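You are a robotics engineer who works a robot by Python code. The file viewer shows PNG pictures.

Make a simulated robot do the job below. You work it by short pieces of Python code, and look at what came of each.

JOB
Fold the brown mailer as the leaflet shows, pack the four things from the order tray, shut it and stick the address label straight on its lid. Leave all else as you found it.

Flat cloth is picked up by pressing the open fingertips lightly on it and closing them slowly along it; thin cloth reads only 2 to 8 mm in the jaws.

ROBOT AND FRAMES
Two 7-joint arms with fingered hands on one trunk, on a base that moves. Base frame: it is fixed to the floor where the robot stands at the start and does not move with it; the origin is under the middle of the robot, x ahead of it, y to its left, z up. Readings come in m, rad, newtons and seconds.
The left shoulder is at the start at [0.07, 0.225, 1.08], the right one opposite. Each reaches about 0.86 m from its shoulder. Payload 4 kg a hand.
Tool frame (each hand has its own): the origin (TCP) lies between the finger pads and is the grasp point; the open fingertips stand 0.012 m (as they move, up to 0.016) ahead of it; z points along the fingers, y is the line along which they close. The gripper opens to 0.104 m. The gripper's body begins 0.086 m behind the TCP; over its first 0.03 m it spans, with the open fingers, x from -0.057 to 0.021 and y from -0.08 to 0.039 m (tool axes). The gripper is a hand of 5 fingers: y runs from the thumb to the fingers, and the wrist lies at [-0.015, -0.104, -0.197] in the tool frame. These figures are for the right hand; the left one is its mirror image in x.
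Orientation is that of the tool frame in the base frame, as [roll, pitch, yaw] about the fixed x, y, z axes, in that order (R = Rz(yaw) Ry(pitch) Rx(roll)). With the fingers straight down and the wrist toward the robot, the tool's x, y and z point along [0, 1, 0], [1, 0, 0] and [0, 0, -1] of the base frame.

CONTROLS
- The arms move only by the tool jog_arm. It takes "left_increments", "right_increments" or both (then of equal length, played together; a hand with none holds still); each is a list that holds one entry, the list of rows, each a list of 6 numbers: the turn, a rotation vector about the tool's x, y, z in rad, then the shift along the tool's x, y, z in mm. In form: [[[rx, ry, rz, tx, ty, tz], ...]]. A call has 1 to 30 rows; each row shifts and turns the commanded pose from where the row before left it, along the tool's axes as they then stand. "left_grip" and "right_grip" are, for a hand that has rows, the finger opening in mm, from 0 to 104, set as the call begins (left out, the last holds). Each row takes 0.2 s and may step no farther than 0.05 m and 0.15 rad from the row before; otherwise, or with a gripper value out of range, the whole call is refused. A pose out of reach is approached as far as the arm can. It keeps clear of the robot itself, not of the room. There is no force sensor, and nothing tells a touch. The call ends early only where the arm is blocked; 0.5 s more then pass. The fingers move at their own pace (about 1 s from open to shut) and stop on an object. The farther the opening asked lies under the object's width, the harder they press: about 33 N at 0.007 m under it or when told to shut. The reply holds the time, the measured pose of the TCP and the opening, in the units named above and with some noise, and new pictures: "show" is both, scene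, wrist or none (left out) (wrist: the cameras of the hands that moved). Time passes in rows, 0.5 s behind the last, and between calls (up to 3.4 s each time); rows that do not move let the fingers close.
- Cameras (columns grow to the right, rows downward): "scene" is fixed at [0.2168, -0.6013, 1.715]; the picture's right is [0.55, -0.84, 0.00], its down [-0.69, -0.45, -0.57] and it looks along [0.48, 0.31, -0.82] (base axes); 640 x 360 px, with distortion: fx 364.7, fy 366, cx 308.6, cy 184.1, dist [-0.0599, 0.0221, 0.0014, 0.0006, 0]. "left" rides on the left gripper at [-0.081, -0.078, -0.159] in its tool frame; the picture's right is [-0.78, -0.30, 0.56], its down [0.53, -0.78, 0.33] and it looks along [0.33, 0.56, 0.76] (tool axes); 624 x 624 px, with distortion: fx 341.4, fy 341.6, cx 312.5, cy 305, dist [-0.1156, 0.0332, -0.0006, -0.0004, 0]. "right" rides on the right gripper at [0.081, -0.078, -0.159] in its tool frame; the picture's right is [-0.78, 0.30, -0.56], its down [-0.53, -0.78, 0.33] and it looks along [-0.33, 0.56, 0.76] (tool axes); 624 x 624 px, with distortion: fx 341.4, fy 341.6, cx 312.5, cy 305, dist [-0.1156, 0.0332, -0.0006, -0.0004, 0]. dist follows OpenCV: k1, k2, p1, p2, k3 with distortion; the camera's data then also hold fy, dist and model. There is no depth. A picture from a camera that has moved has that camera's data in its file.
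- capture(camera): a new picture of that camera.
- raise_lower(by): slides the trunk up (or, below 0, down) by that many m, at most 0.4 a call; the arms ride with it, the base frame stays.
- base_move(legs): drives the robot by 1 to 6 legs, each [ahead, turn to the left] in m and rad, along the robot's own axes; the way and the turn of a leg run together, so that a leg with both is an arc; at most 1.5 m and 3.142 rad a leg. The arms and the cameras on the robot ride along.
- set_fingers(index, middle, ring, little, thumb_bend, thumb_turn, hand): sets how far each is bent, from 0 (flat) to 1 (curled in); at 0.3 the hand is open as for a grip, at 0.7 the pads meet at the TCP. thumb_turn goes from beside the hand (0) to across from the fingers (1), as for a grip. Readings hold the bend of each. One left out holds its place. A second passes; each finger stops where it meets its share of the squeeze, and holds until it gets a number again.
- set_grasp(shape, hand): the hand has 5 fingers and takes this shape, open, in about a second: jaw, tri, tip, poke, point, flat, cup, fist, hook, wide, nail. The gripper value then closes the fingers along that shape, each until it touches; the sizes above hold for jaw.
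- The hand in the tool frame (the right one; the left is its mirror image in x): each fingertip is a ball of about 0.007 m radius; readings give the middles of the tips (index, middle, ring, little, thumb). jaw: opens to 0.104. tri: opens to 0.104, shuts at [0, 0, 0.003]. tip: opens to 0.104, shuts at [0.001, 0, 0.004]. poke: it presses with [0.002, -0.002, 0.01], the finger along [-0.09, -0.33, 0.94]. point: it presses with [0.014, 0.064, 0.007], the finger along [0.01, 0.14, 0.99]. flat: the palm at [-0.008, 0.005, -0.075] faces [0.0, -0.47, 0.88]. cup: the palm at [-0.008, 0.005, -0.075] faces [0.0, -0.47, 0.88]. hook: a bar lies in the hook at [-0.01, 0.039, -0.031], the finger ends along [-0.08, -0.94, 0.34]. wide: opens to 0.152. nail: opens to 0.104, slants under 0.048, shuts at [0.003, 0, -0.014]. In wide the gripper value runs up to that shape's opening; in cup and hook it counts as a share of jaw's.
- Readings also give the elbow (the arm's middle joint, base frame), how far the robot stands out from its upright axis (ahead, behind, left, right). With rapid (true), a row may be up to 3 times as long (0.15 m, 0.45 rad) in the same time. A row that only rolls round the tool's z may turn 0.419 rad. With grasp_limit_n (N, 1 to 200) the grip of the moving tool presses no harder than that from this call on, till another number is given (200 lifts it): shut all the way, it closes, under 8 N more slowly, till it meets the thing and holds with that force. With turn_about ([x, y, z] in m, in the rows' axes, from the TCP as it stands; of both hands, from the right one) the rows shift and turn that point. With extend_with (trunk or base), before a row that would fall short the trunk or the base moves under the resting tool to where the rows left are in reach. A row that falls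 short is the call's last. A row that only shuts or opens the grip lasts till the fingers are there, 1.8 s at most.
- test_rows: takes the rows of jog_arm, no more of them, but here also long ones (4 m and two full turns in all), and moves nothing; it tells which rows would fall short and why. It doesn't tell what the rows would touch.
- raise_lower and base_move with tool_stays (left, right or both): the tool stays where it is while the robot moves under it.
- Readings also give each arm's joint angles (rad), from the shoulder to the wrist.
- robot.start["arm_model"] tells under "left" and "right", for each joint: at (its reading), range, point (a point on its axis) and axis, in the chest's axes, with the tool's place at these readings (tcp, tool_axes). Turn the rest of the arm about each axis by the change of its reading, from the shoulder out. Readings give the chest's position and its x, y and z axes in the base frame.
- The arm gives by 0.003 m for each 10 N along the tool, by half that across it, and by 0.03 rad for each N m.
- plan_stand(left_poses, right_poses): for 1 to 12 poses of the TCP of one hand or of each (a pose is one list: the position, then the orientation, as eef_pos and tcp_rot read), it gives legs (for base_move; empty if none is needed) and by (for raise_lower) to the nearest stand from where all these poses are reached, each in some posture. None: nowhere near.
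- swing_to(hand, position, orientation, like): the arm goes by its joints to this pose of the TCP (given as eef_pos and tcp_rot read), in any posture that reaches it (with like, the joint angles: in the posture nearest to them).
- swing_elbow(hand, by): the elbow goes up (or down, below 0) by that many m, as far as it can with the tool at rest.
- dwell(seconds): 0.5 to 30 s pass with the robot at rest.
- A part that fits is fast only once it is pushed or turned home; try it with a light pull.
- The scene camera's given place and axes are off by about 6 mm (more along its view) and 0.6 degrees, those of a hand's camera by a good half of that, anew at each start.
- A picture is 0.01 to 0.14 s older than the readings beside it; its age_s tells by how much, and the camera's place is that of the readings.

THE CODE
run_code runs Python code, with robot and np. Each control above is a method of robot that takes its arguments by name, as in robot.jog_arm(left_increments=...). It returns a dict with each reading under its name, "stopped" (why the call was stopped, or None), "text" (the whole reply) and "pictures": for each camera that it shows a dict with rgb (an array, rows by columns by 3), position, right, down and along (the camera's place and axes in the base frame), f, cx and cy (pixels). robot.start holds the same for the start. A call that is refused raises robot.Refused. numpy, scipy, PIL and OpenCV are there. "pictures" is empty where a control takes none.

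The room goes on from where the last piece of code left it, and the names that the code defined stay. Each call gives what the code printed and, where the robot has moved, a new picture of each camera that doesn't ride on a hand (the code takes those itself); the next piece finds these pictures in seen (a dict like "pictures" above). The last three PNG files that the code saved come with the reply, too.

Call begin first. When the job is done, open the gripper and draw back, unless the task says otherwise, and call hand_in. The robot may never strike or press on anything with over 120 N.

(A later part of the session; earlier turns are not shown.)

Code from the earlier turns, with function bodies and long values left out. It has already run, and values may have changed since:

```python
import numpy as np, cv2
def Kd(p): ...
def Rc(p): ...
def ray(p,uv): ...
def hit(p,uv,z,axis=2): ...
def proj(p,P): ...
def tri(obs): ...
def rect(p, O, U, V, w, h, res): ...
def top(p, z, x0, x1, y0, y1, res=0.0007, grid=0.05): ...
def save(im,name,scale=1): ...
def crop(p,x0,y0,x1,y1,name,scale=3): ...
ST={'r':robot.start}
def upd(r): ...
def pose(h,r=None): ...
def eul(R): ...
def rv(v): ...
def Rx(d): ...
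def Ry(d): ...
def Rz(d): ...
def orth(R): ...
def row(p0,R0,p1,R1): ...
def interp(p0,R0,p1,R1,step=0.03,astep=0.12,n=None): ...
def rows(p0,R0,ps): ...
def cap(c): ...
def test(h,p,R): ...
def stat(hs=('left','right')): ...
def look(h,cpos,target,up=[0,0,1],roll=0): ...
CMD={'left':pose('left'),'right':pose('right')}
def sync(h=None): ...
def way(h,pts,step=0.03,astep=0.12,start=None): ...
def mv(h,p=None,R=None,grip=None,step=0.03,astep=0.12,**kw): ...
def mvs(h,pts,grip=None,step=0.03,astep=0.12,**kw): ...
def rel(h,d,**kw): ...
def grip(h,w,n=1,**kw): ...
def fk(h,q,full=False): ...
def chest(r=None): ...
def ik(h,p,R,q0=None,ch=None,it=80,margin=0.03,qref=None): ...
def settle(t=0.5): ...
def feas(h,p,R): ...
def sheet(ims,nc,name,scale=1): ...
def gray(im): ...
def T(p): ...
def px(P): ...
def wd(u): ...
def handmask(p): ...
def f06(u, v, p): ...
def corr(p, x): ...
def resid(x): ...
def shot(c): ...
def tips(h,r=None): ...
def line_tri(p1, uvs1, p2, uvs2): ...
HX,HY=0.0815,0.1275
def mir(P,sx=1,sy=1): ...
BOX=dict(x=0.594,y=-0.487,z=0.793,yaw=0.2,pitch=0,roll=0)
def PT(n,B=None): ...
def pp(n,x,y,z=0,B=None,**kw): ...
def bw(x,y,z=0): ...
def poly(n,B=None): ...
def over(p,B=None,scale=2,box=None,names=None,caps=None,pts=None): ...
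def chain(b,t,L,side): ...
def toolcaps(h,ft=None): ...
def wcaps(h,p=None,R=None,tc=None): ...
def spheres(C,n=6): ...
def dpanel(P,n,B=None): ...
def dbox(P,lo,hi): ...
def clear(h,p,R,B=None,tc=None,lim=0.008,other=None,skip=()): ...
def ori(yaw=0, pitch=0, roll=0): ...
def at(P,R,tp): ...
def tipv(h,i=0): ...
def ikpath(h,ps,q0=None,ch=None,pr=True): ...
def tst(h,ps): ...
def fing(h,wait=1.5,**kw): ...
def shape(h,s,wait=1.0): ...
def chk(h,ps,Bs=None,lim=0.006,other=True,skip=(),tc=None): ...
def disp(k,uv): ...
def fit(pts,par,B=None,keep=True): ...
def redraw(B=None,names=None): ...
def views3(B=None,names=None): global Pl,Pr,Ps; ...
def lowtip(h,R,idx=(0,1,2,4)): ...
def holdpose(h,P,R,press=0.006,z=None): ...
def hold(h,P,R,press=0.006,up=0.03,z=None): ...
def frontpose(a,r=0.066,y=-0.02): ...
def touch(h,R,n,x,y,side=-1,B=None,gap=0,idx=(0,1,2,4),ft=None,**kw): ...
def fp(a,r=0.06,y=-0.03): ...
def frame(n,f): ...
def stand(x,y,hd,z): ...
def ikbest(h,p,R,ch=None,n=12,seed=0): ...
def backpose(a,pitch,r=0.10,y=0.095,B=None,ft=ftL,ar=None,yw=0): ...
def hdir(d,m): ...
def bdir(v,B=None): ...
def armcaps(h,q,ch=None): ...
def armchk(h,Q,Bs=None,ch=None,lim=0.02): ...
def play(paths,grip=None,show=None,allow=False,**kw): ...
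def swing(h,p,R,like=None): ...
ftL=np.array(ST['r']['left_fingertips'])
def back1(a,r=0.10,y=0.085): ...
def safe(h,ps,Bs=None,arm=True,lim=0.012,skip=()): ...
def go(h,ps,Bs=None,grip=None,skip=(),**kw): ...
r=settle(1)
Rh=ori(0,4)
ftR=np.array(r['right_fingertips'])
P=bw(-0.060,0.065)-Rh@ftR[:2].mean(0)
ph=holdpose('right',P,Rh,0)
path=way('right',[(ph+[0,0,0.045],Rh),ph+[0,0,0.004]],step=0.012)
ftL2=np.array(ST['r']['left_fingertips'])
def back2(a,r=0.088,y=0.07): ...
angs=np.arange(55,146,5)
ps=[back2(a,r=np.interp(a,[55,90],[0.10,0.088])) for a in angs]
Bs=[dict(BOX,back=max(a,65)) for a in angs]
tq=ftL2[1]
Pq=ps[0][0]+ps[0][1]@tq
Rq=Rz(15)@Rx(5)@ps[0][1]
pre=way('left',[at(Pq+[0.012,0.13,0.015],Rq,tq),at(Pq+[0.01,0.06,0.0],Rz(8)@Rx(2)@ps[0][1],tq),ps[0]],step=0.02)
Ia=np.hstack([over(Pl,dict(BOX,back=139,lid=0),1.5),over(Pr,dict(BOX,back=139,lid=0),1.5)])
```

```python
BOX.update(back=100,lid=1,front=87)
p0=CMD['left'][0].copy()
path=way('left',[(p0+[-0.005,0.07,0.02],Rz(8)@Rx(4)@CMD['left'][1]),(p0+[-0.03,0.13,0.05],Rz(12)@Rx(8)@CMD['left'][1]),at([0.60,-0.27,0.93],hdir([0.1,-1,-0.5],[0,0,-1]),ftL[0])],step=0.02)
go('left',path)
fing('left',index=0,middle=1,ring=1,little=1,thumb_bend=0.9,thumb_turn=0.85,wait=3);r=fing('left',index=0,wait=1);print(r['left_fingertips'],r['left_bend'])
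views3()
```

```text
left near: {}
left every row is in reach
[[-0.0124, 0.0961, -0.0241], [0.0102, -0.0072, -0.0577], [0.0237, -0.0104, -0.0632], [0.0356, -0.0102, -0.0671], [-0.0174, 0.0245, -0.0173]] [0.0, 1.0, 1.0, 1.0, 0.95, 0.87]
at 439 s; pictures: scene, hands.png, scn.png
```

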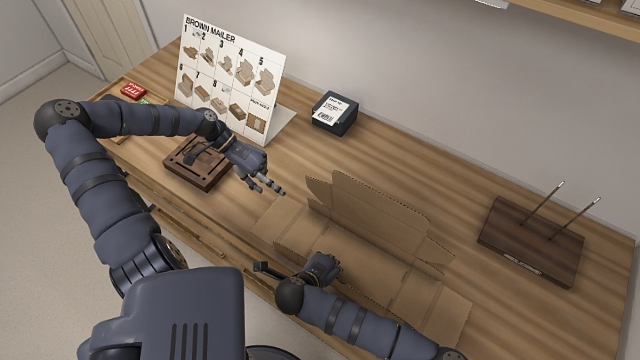

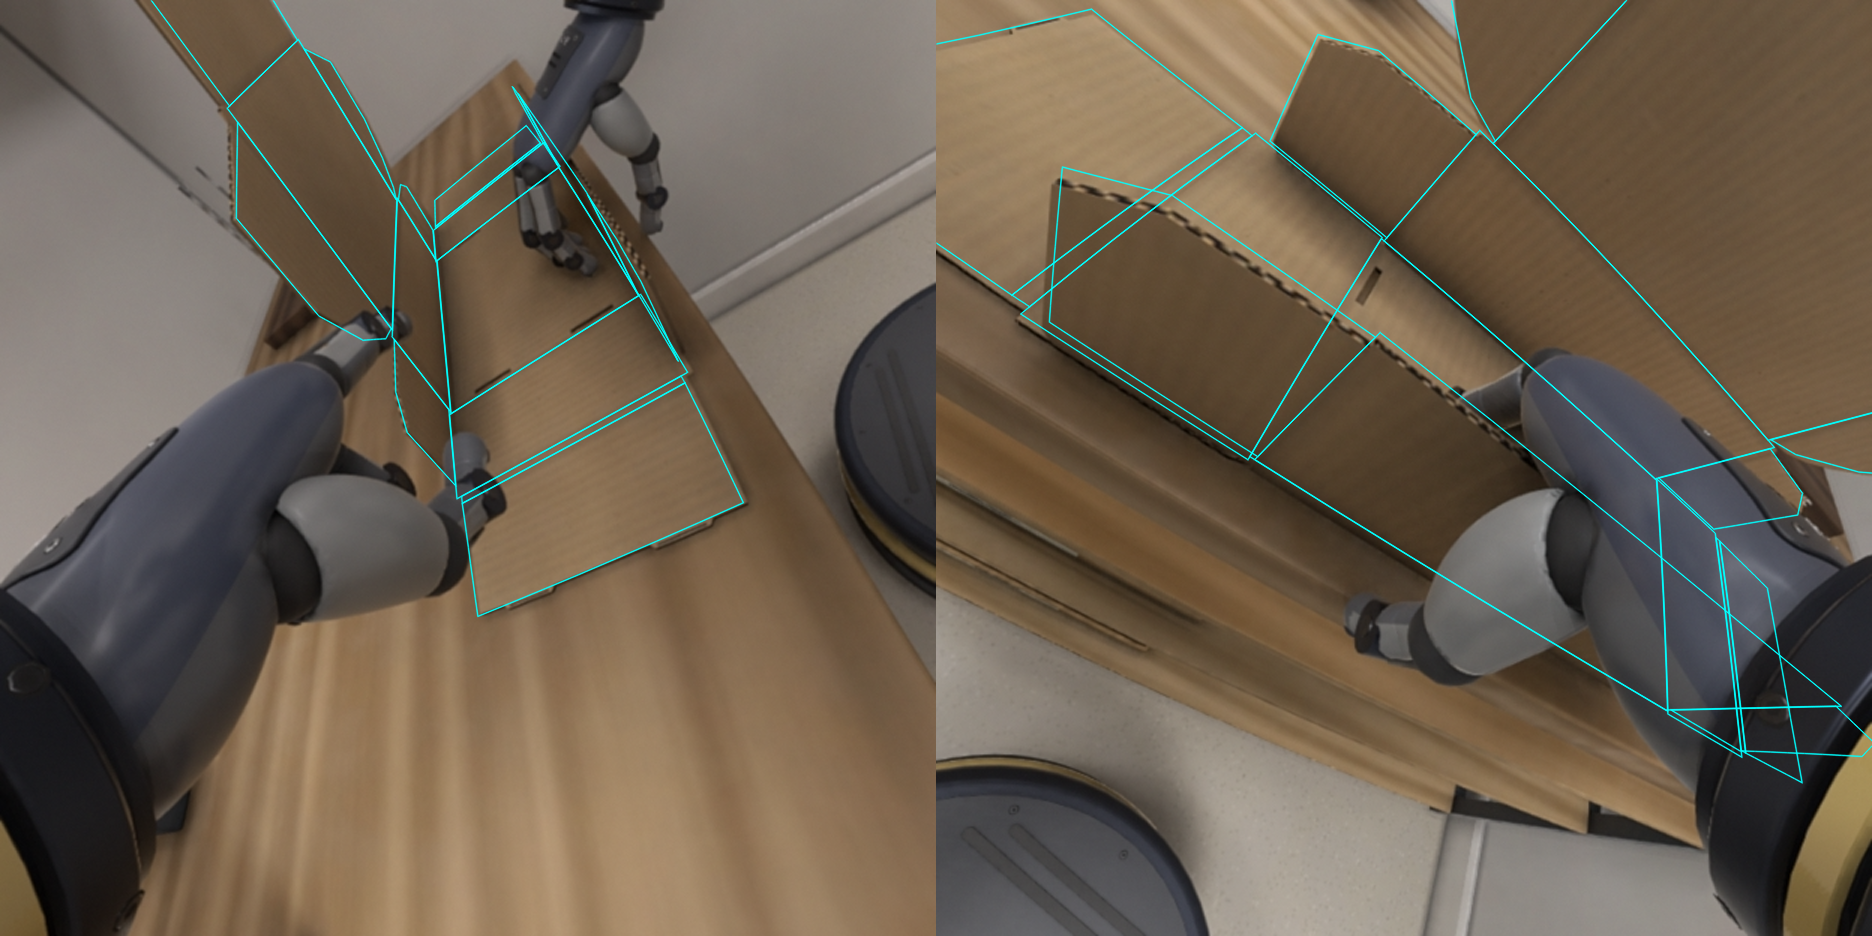

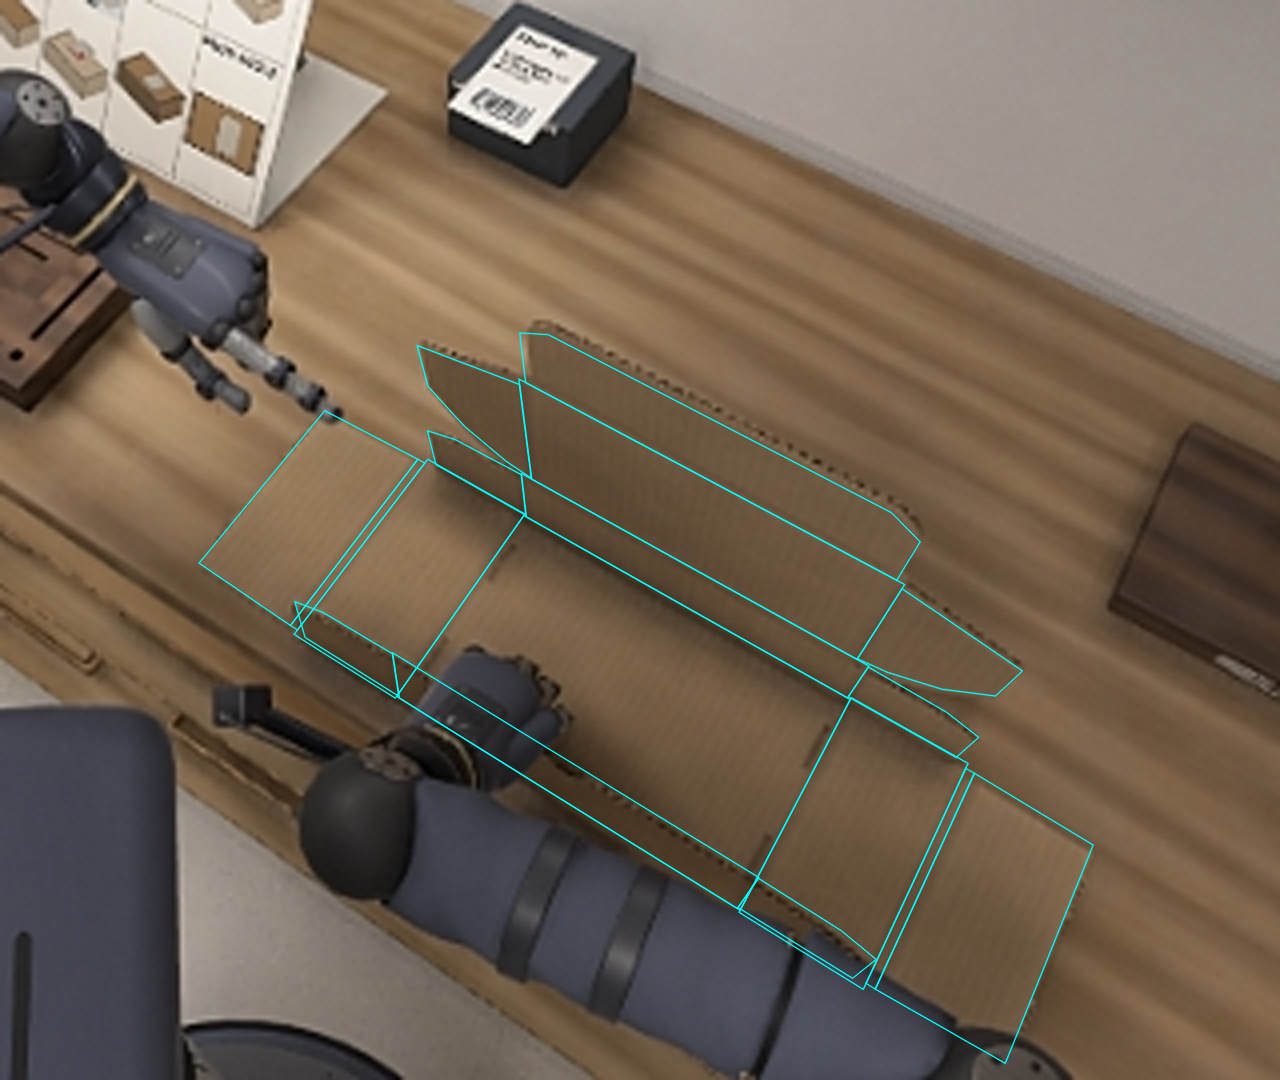

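```python
BOX.update(lid=-1)
tpL=tipv('left')
def rod(h,P,d,roll=0,tp=None):
    s=1 if h=='left' else -1
    d=bdir(d);R=hdir(d,[0,0,-1]);R=rv(d/np.linalg.norm(d)*np.radians(roll)*(-s))@R
    return at(P,R,tipv(h) if tp is None else tp)
dn=[0.55,-1,-0.55]
def nb(a,off=0.008): return rod('left',pp('back',HX+0.065,0.105,off,back=a),dn)
path=way('left',[nb(100,0.04),nb(100,0.012)],step=0.02)+[nb(a) for a in np.arange(98,83,-2)]
Bs=[BOX]*(len(path)-8)+[dict(BOX,back=a) for a in np.arange(98,83,-2)]
go('left',path,Bs);settle()
A=shot('right')
go('left',way('left',[nb(100,0.03)],step=0.01),skip=['back']);settle()
views3(dict(BOX,back=90))
```

```text
left near: {'eBL': ('f30', -6, 9), 'back': ('f02', 0, 10), 'lid': ('f01', 1, 10), 'wL': ('f01', 2, 10)}
left every row is in reach
left near: {'lid': ('f01', -9, 0), 'eBL': ('f20', -10, 0), 'wL': ('f01', -10, 0)}
left every row is in reach
at 446 s; pictures: scene, hands.png, scn.png
```

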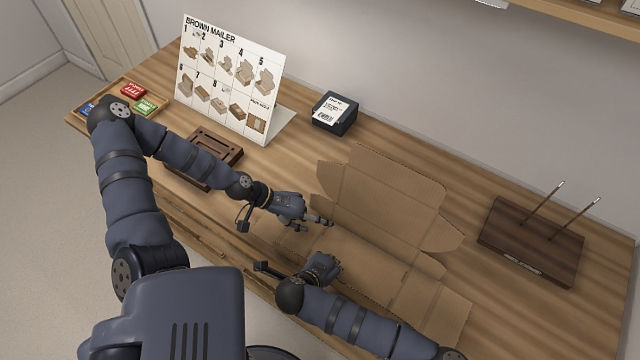

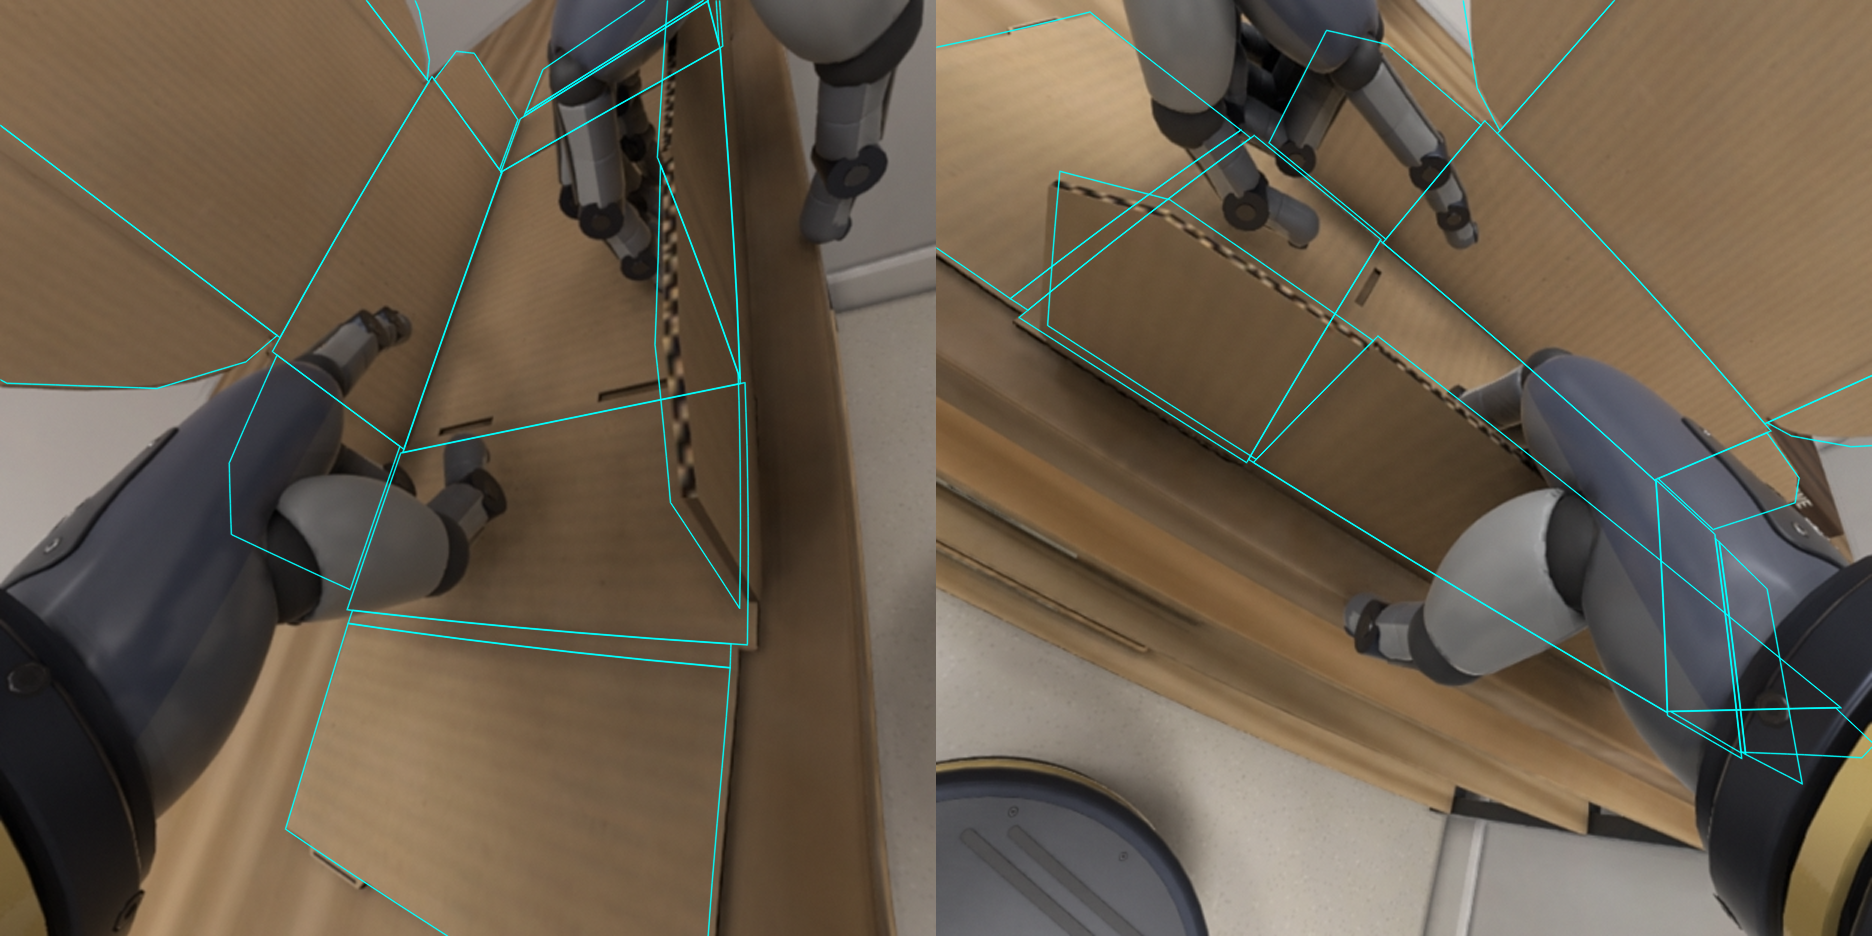

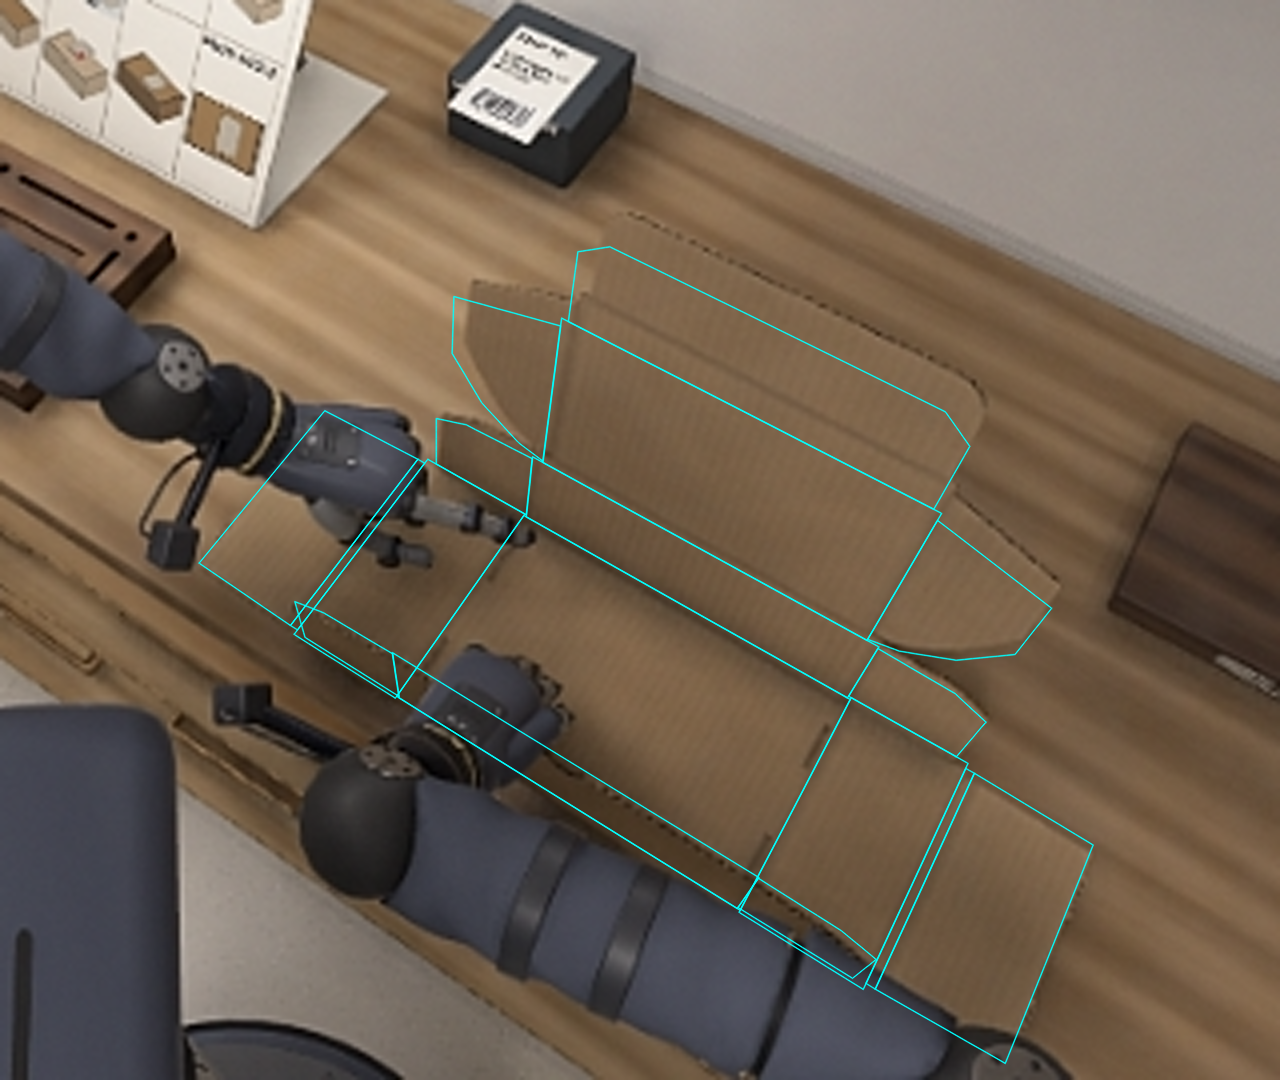

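```python
BOX.update(back=86,front=86.5)
go('left',way('left',[rod('left',bw(0.0,0.24,0.11),[0.3,-1,-0.55])],step=0.02))
rel('right',[0,0,0.012],step=0.004)
go('right',way('right',[CMD['right'][0]+[0,0,0.09]],step=0.02),skip=['front'])
grip('right',0,n=6);r=settle(1.5);print(r['right_fingertips'])
Rh=ori(15,0);P=bw(-0.005,-0.005)
go('right',way('right',[(P+[0,0,0.11],Rh),P+[0,0,0.04]],step=0.02))
hold('right',P,Rh,0.008,up=0.02)
def earpose(h,n,a,r=0.055,hg=0.04,off=-0.0095):
    s=1 if n[2]=='L' else -1;f=-1 if n[1]=='F' else 1
    if f<0: dx=np.interp(a,[0,90,140],[0.6,0.15,-0.1])
    else: dx=np.interp(a,[0,90,140],[-0.2,0.0,0.3])
    return rod(h,pp(n,f*(HX+hg),s*(0.1255+r),off,**{n:a}),[dx,-s,-0.55])
def earplan(h,n,amax,a0=None):
    a0=BOX.get(n,0) if a0 is None else a0
    angs=list(np.arange(a0,amax,7))+[amax];ps=[earpose(h,n,a) for a in angs]
    p,R=earpose(h,n,a0,off=-0.025);s=1 if n[2]=='L' else -1
    pre=way(h,[(p+bdir([0,s*0.05,0.06]),R),(p,R)],step=0.02)
    return pre+ps,[BOX]*len(pre)+[dict(BOX,**{n:a}) for a in angs]
path,Bs=earplan('left','eFL',145)
safe('left',path,Bs)
```

```text
left near: {}
left every row is in reach
right near: {}
right every row is in reach
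[[0.006, -0.0038, 0.0013], [-0.0123, 0.007, 0.0062], [-0.0285, 0.0043, 0.0003], [-0.0434, 0.0058, -0.0116], [-0.0017, 0.0087, -0.0033]]
right near: {}
right every row is in reach
right at [ 0.5887 -0.5133  0.8019] err mm [ 2.7 -2.3  3.9] deg [-0.4 -0.4 -0.1] w 0.0
hold tips z [0.8007 0.8009 0.8019 0.8139 0.8103]
left near: {'eFL': ('f02', 1, 12), 'table': ('t2', 11, 14), 'iL': ('t2', 12, 18)}
left every row is in reach
at 461 s; pictures: scene
```

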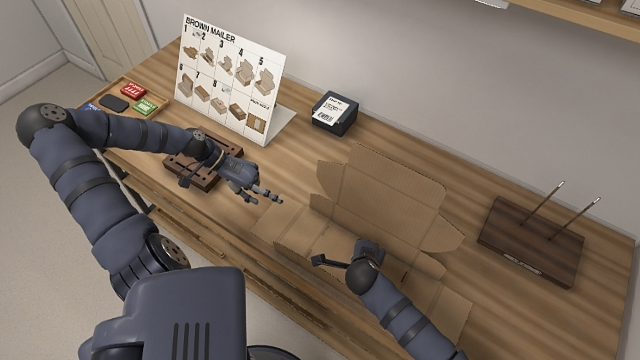

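```python
rel('right',[0,0,-0.002])
def earback(h,n,amax):
    s=1 if n[2]=='L' else -1
    ps=[earpose(h,n,a) for a in np.arange(amax-8,99,-9)]
    p,R=ps[-1]
    return ps+way(h,[p+bdir([0,s*0.06,0.015]),p+bdir([0,s*0.10,0.05])],start=ps[-1],step=0.02)
play({'left':path});settle()
A=shot('left');Ia=over(A,dict(BOX,eFL=140),1.5)
play({'left':earback('left','eFL',145)});settle()
views3(dict(BOX,eFL=92));save(Ia,'a')
```

```text
right at [ 0.5889 -0.5134  0.8016] err mm [ 2.9 -2.4  5.6] deg [-0.3 -0.5 -0.1] w 0.0
at 475 s; pictures: scene, hands.png, scn.png, a.png
```

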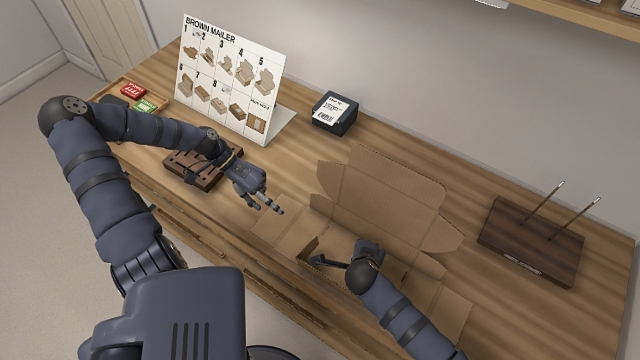

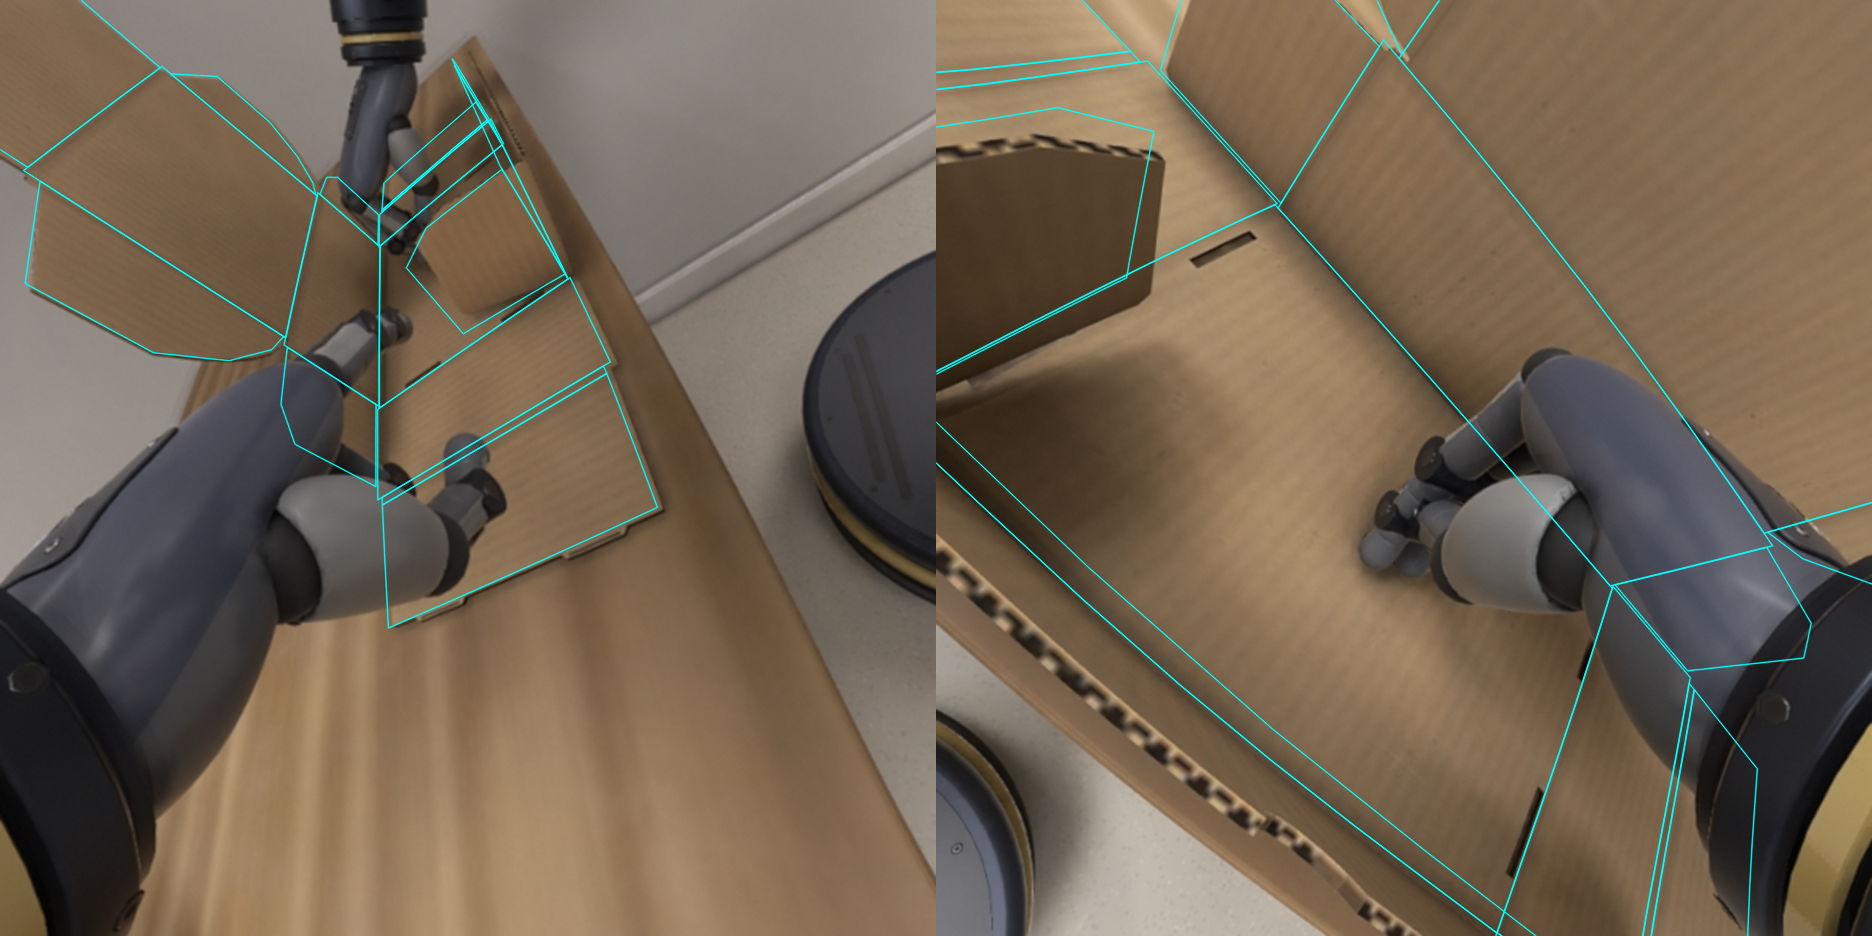

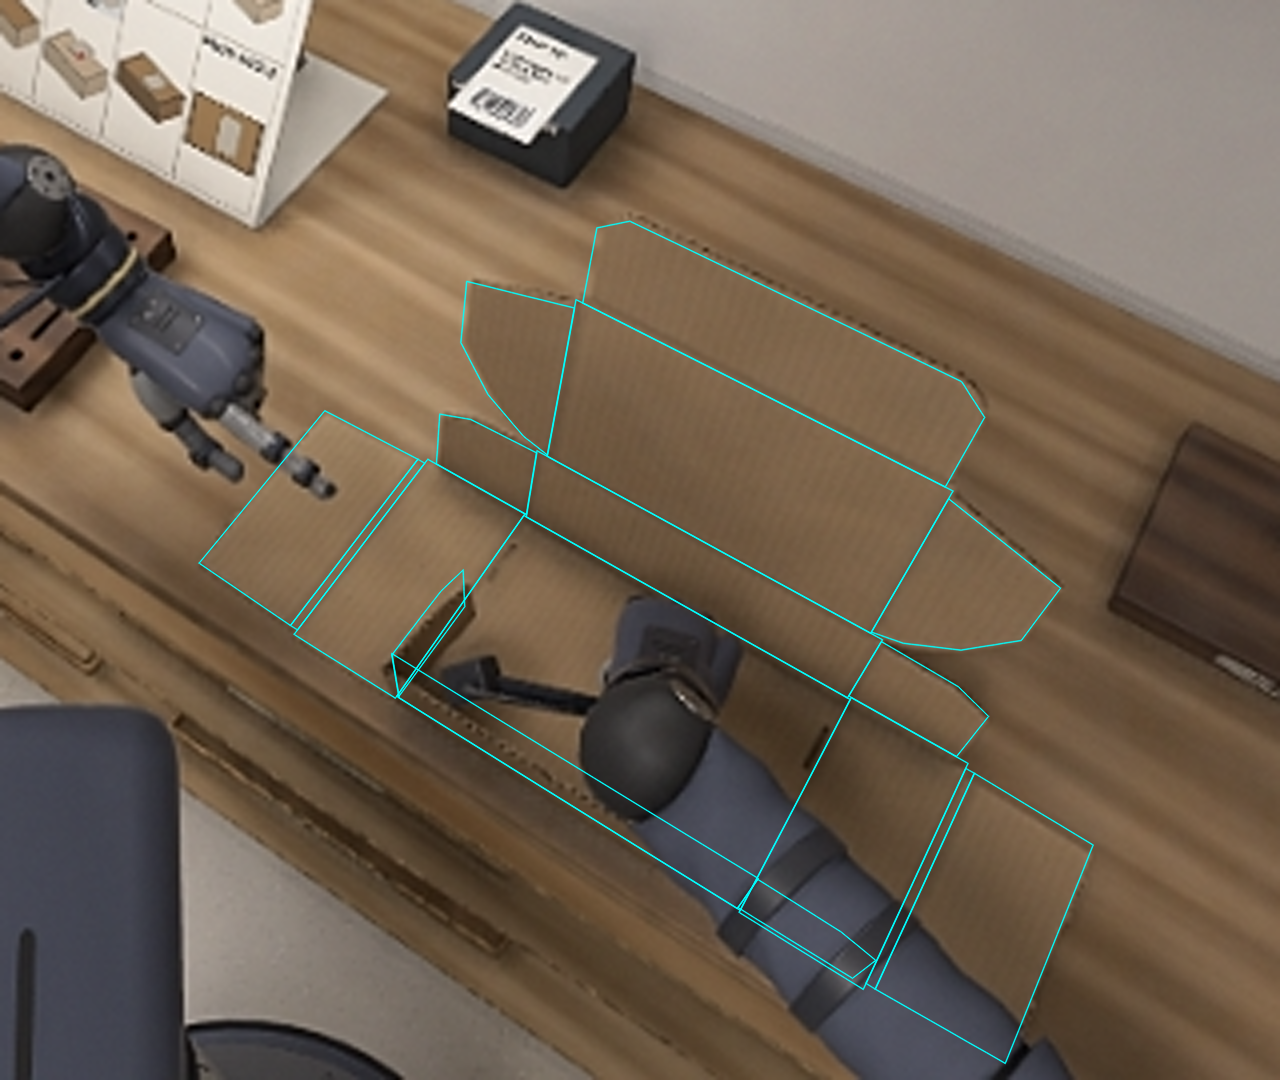

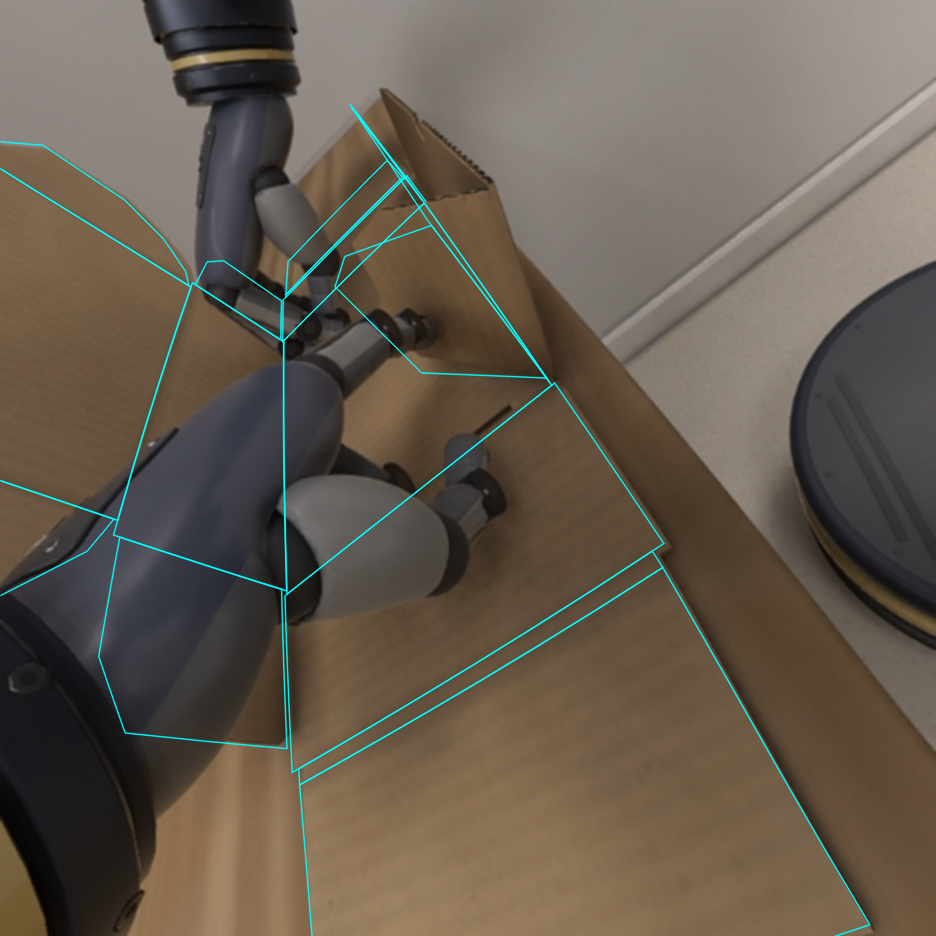

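```python
BOX.update(eFL=100,front=80,x=0.590)
fit([('h',(1163,159),'eFL',(-.146,.2025)),('h',(1038,140),'eFL',(-.159,.178)),('h',(415,243),'eFL',(-.146,.2025)),('h',(523,158),'front',(-.164,.1255)),('h',(1222,249),'floor',(.043,.122)),('h',(423,373),'floor',(.043,.122)),('h',(663,509),'iL',(-.076,.299))],['eFL','front','x','y'])
path,Bs=earplan('left','eBL',140)
go('left',path,Bs);settle()
A=shot('left');Ia=over(A,dict(BOX,eBL=135),1.5)
go('left',earback('left','eBL',140),dict(BOX,eBL=140));settle()
views3(dict(BOX,eBL=95));save(Ia,'a')
```

```text
{'eFL': 100.2, 'front': 81.4, 'x': 0.5884, 'y': -0.5072} res [2.  0.9 3.  5.8 1.9 2.2 4.8]
left near: {'eBL': ('f01', 0, 12)}
left every row is in reach
left near: {'eBL': ('f02', 9, 0)}
left every row is in reach
at 488 s; pictures: scene, hands.png, scn.png, a.png
```

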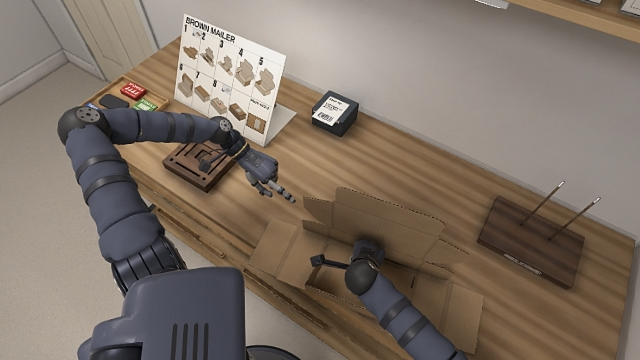

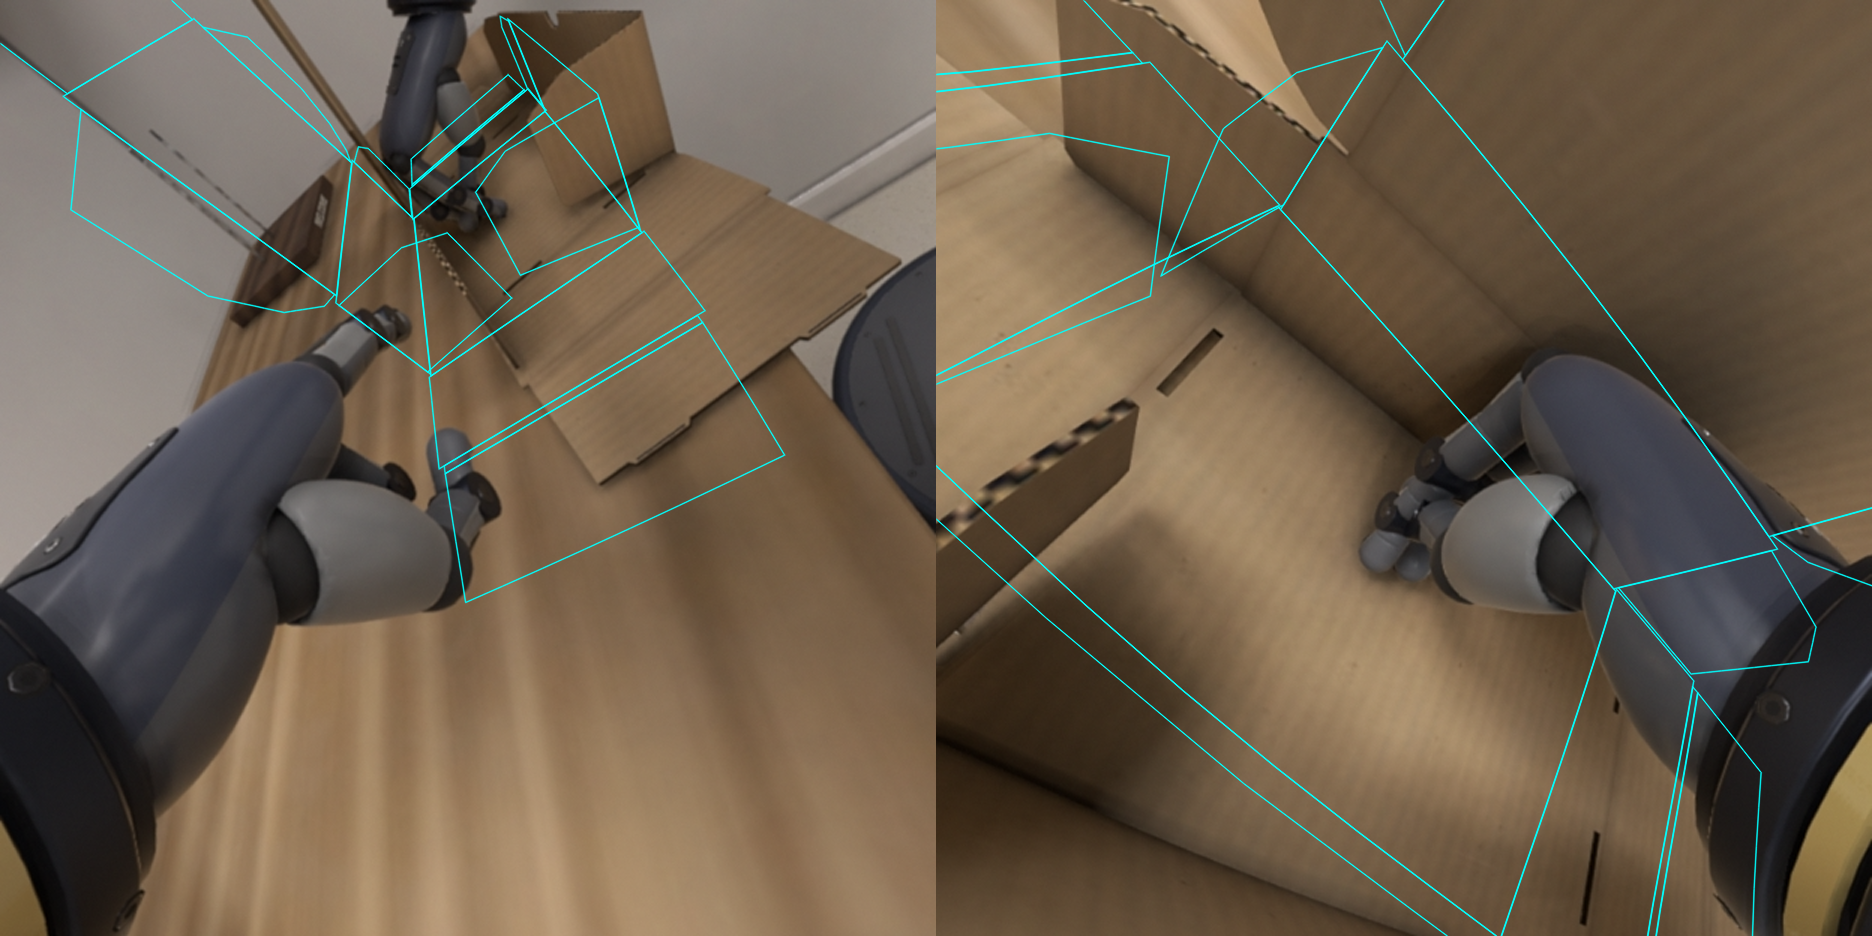

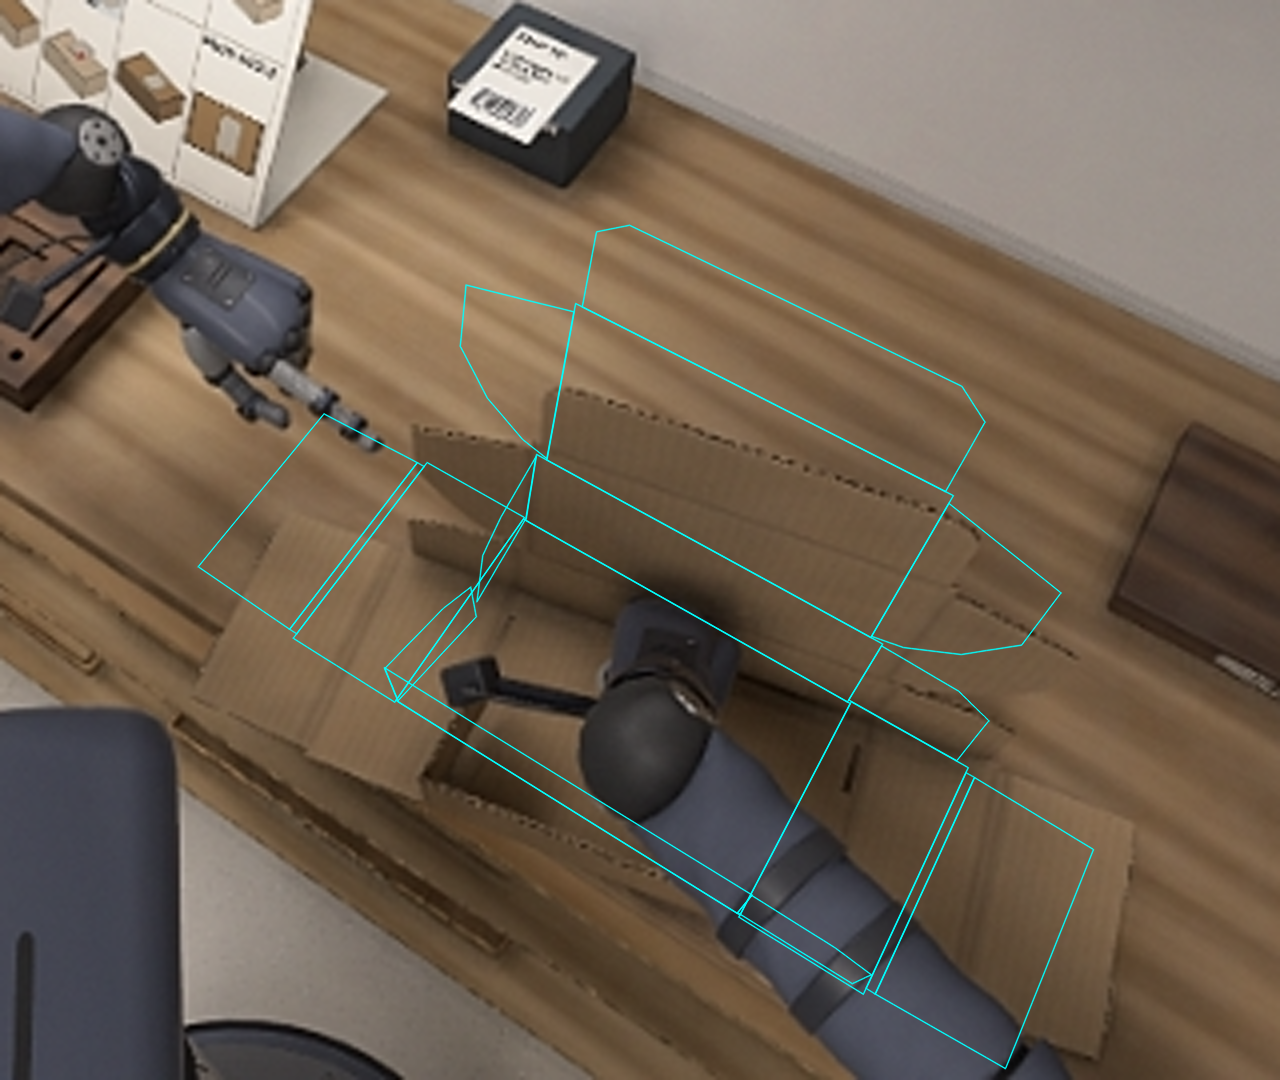

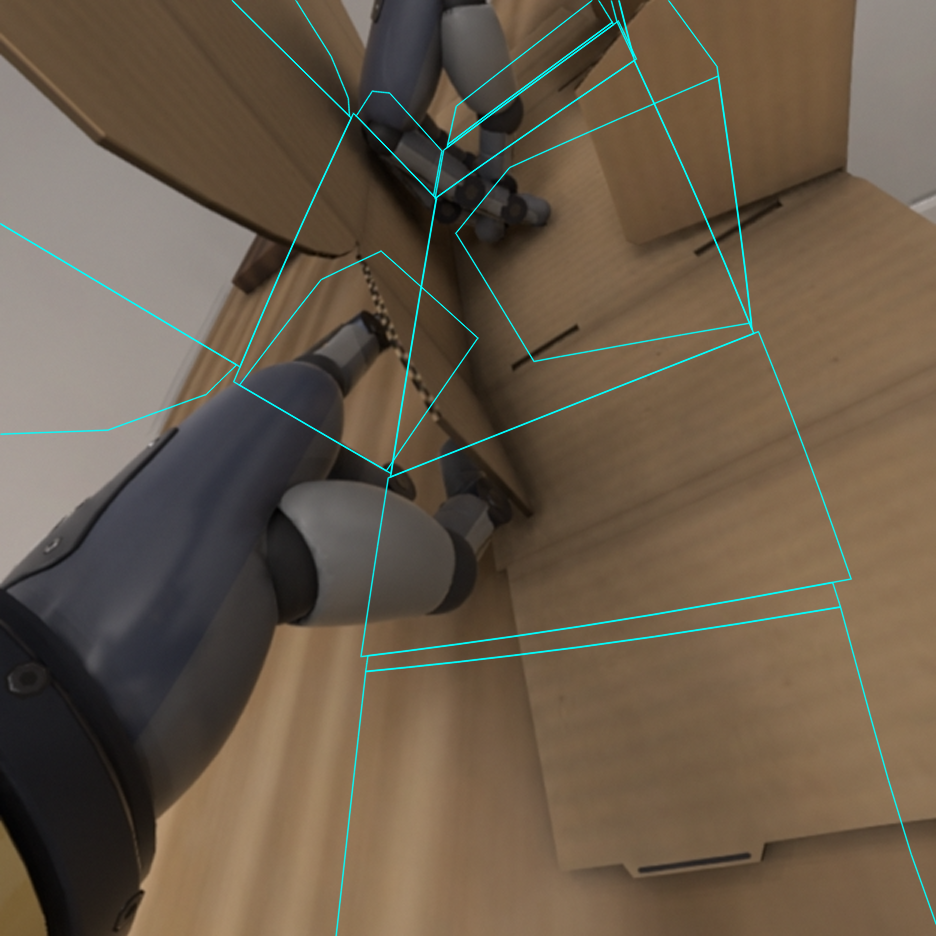

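```python
BOX.update(x=0.565,y=-0.54,yaw=14,back=103,eBL=3)
fit([('h',(1190,362),'floor',(.043,.122)),('h',(1590,878),'floor',(-.043,-.122)),('h',(524,276),'floor',(.043,.122)),('h',(625,189),'floor',(-.043,.122)),('s',(852,768),'floor',(.043,-.122)),
     ('h',(901,262),'iL',(-.076,.299)),('h',(601,485),'iL',(.076,.299)),('s',(193,692),'iL',(-.076,.299)),('s',(1134,822),'iR',(.076,-.299)),('s',(1098,1058),'iR',(-.076,-.299)),
     ('h',(1137,403),'eFL',(-.146,.2025)),('h',(642,11),'front',(-.164,.1255)),('h',(1349,154),'lid',(.166,.1175)),('s',(412,521),'eBL',(.146,.2025)),('s',(413,426),'wL',(.291,.191)),('s',(1078,657),'wR',(.291,-.191))],
    ['x','y','yaw','back','lid','front','eFL','eBL'])
redraw()
```

```text
{'x': 0.5639, 'y': -0.5436, 'yaw': 10.6, 'back': 97.4, 'lid': -1.3, 'front': 81.7, 'eFL': 99.9, 'eBL': 2.0} res [1.2 1.2 0.8 0.7 0.6 1.5 2.2 1.2 0.7 1.3 0.2 2.  0.3 1.  0.5 0.8]
at 488 s; pictures: hands.png, scn.png
```

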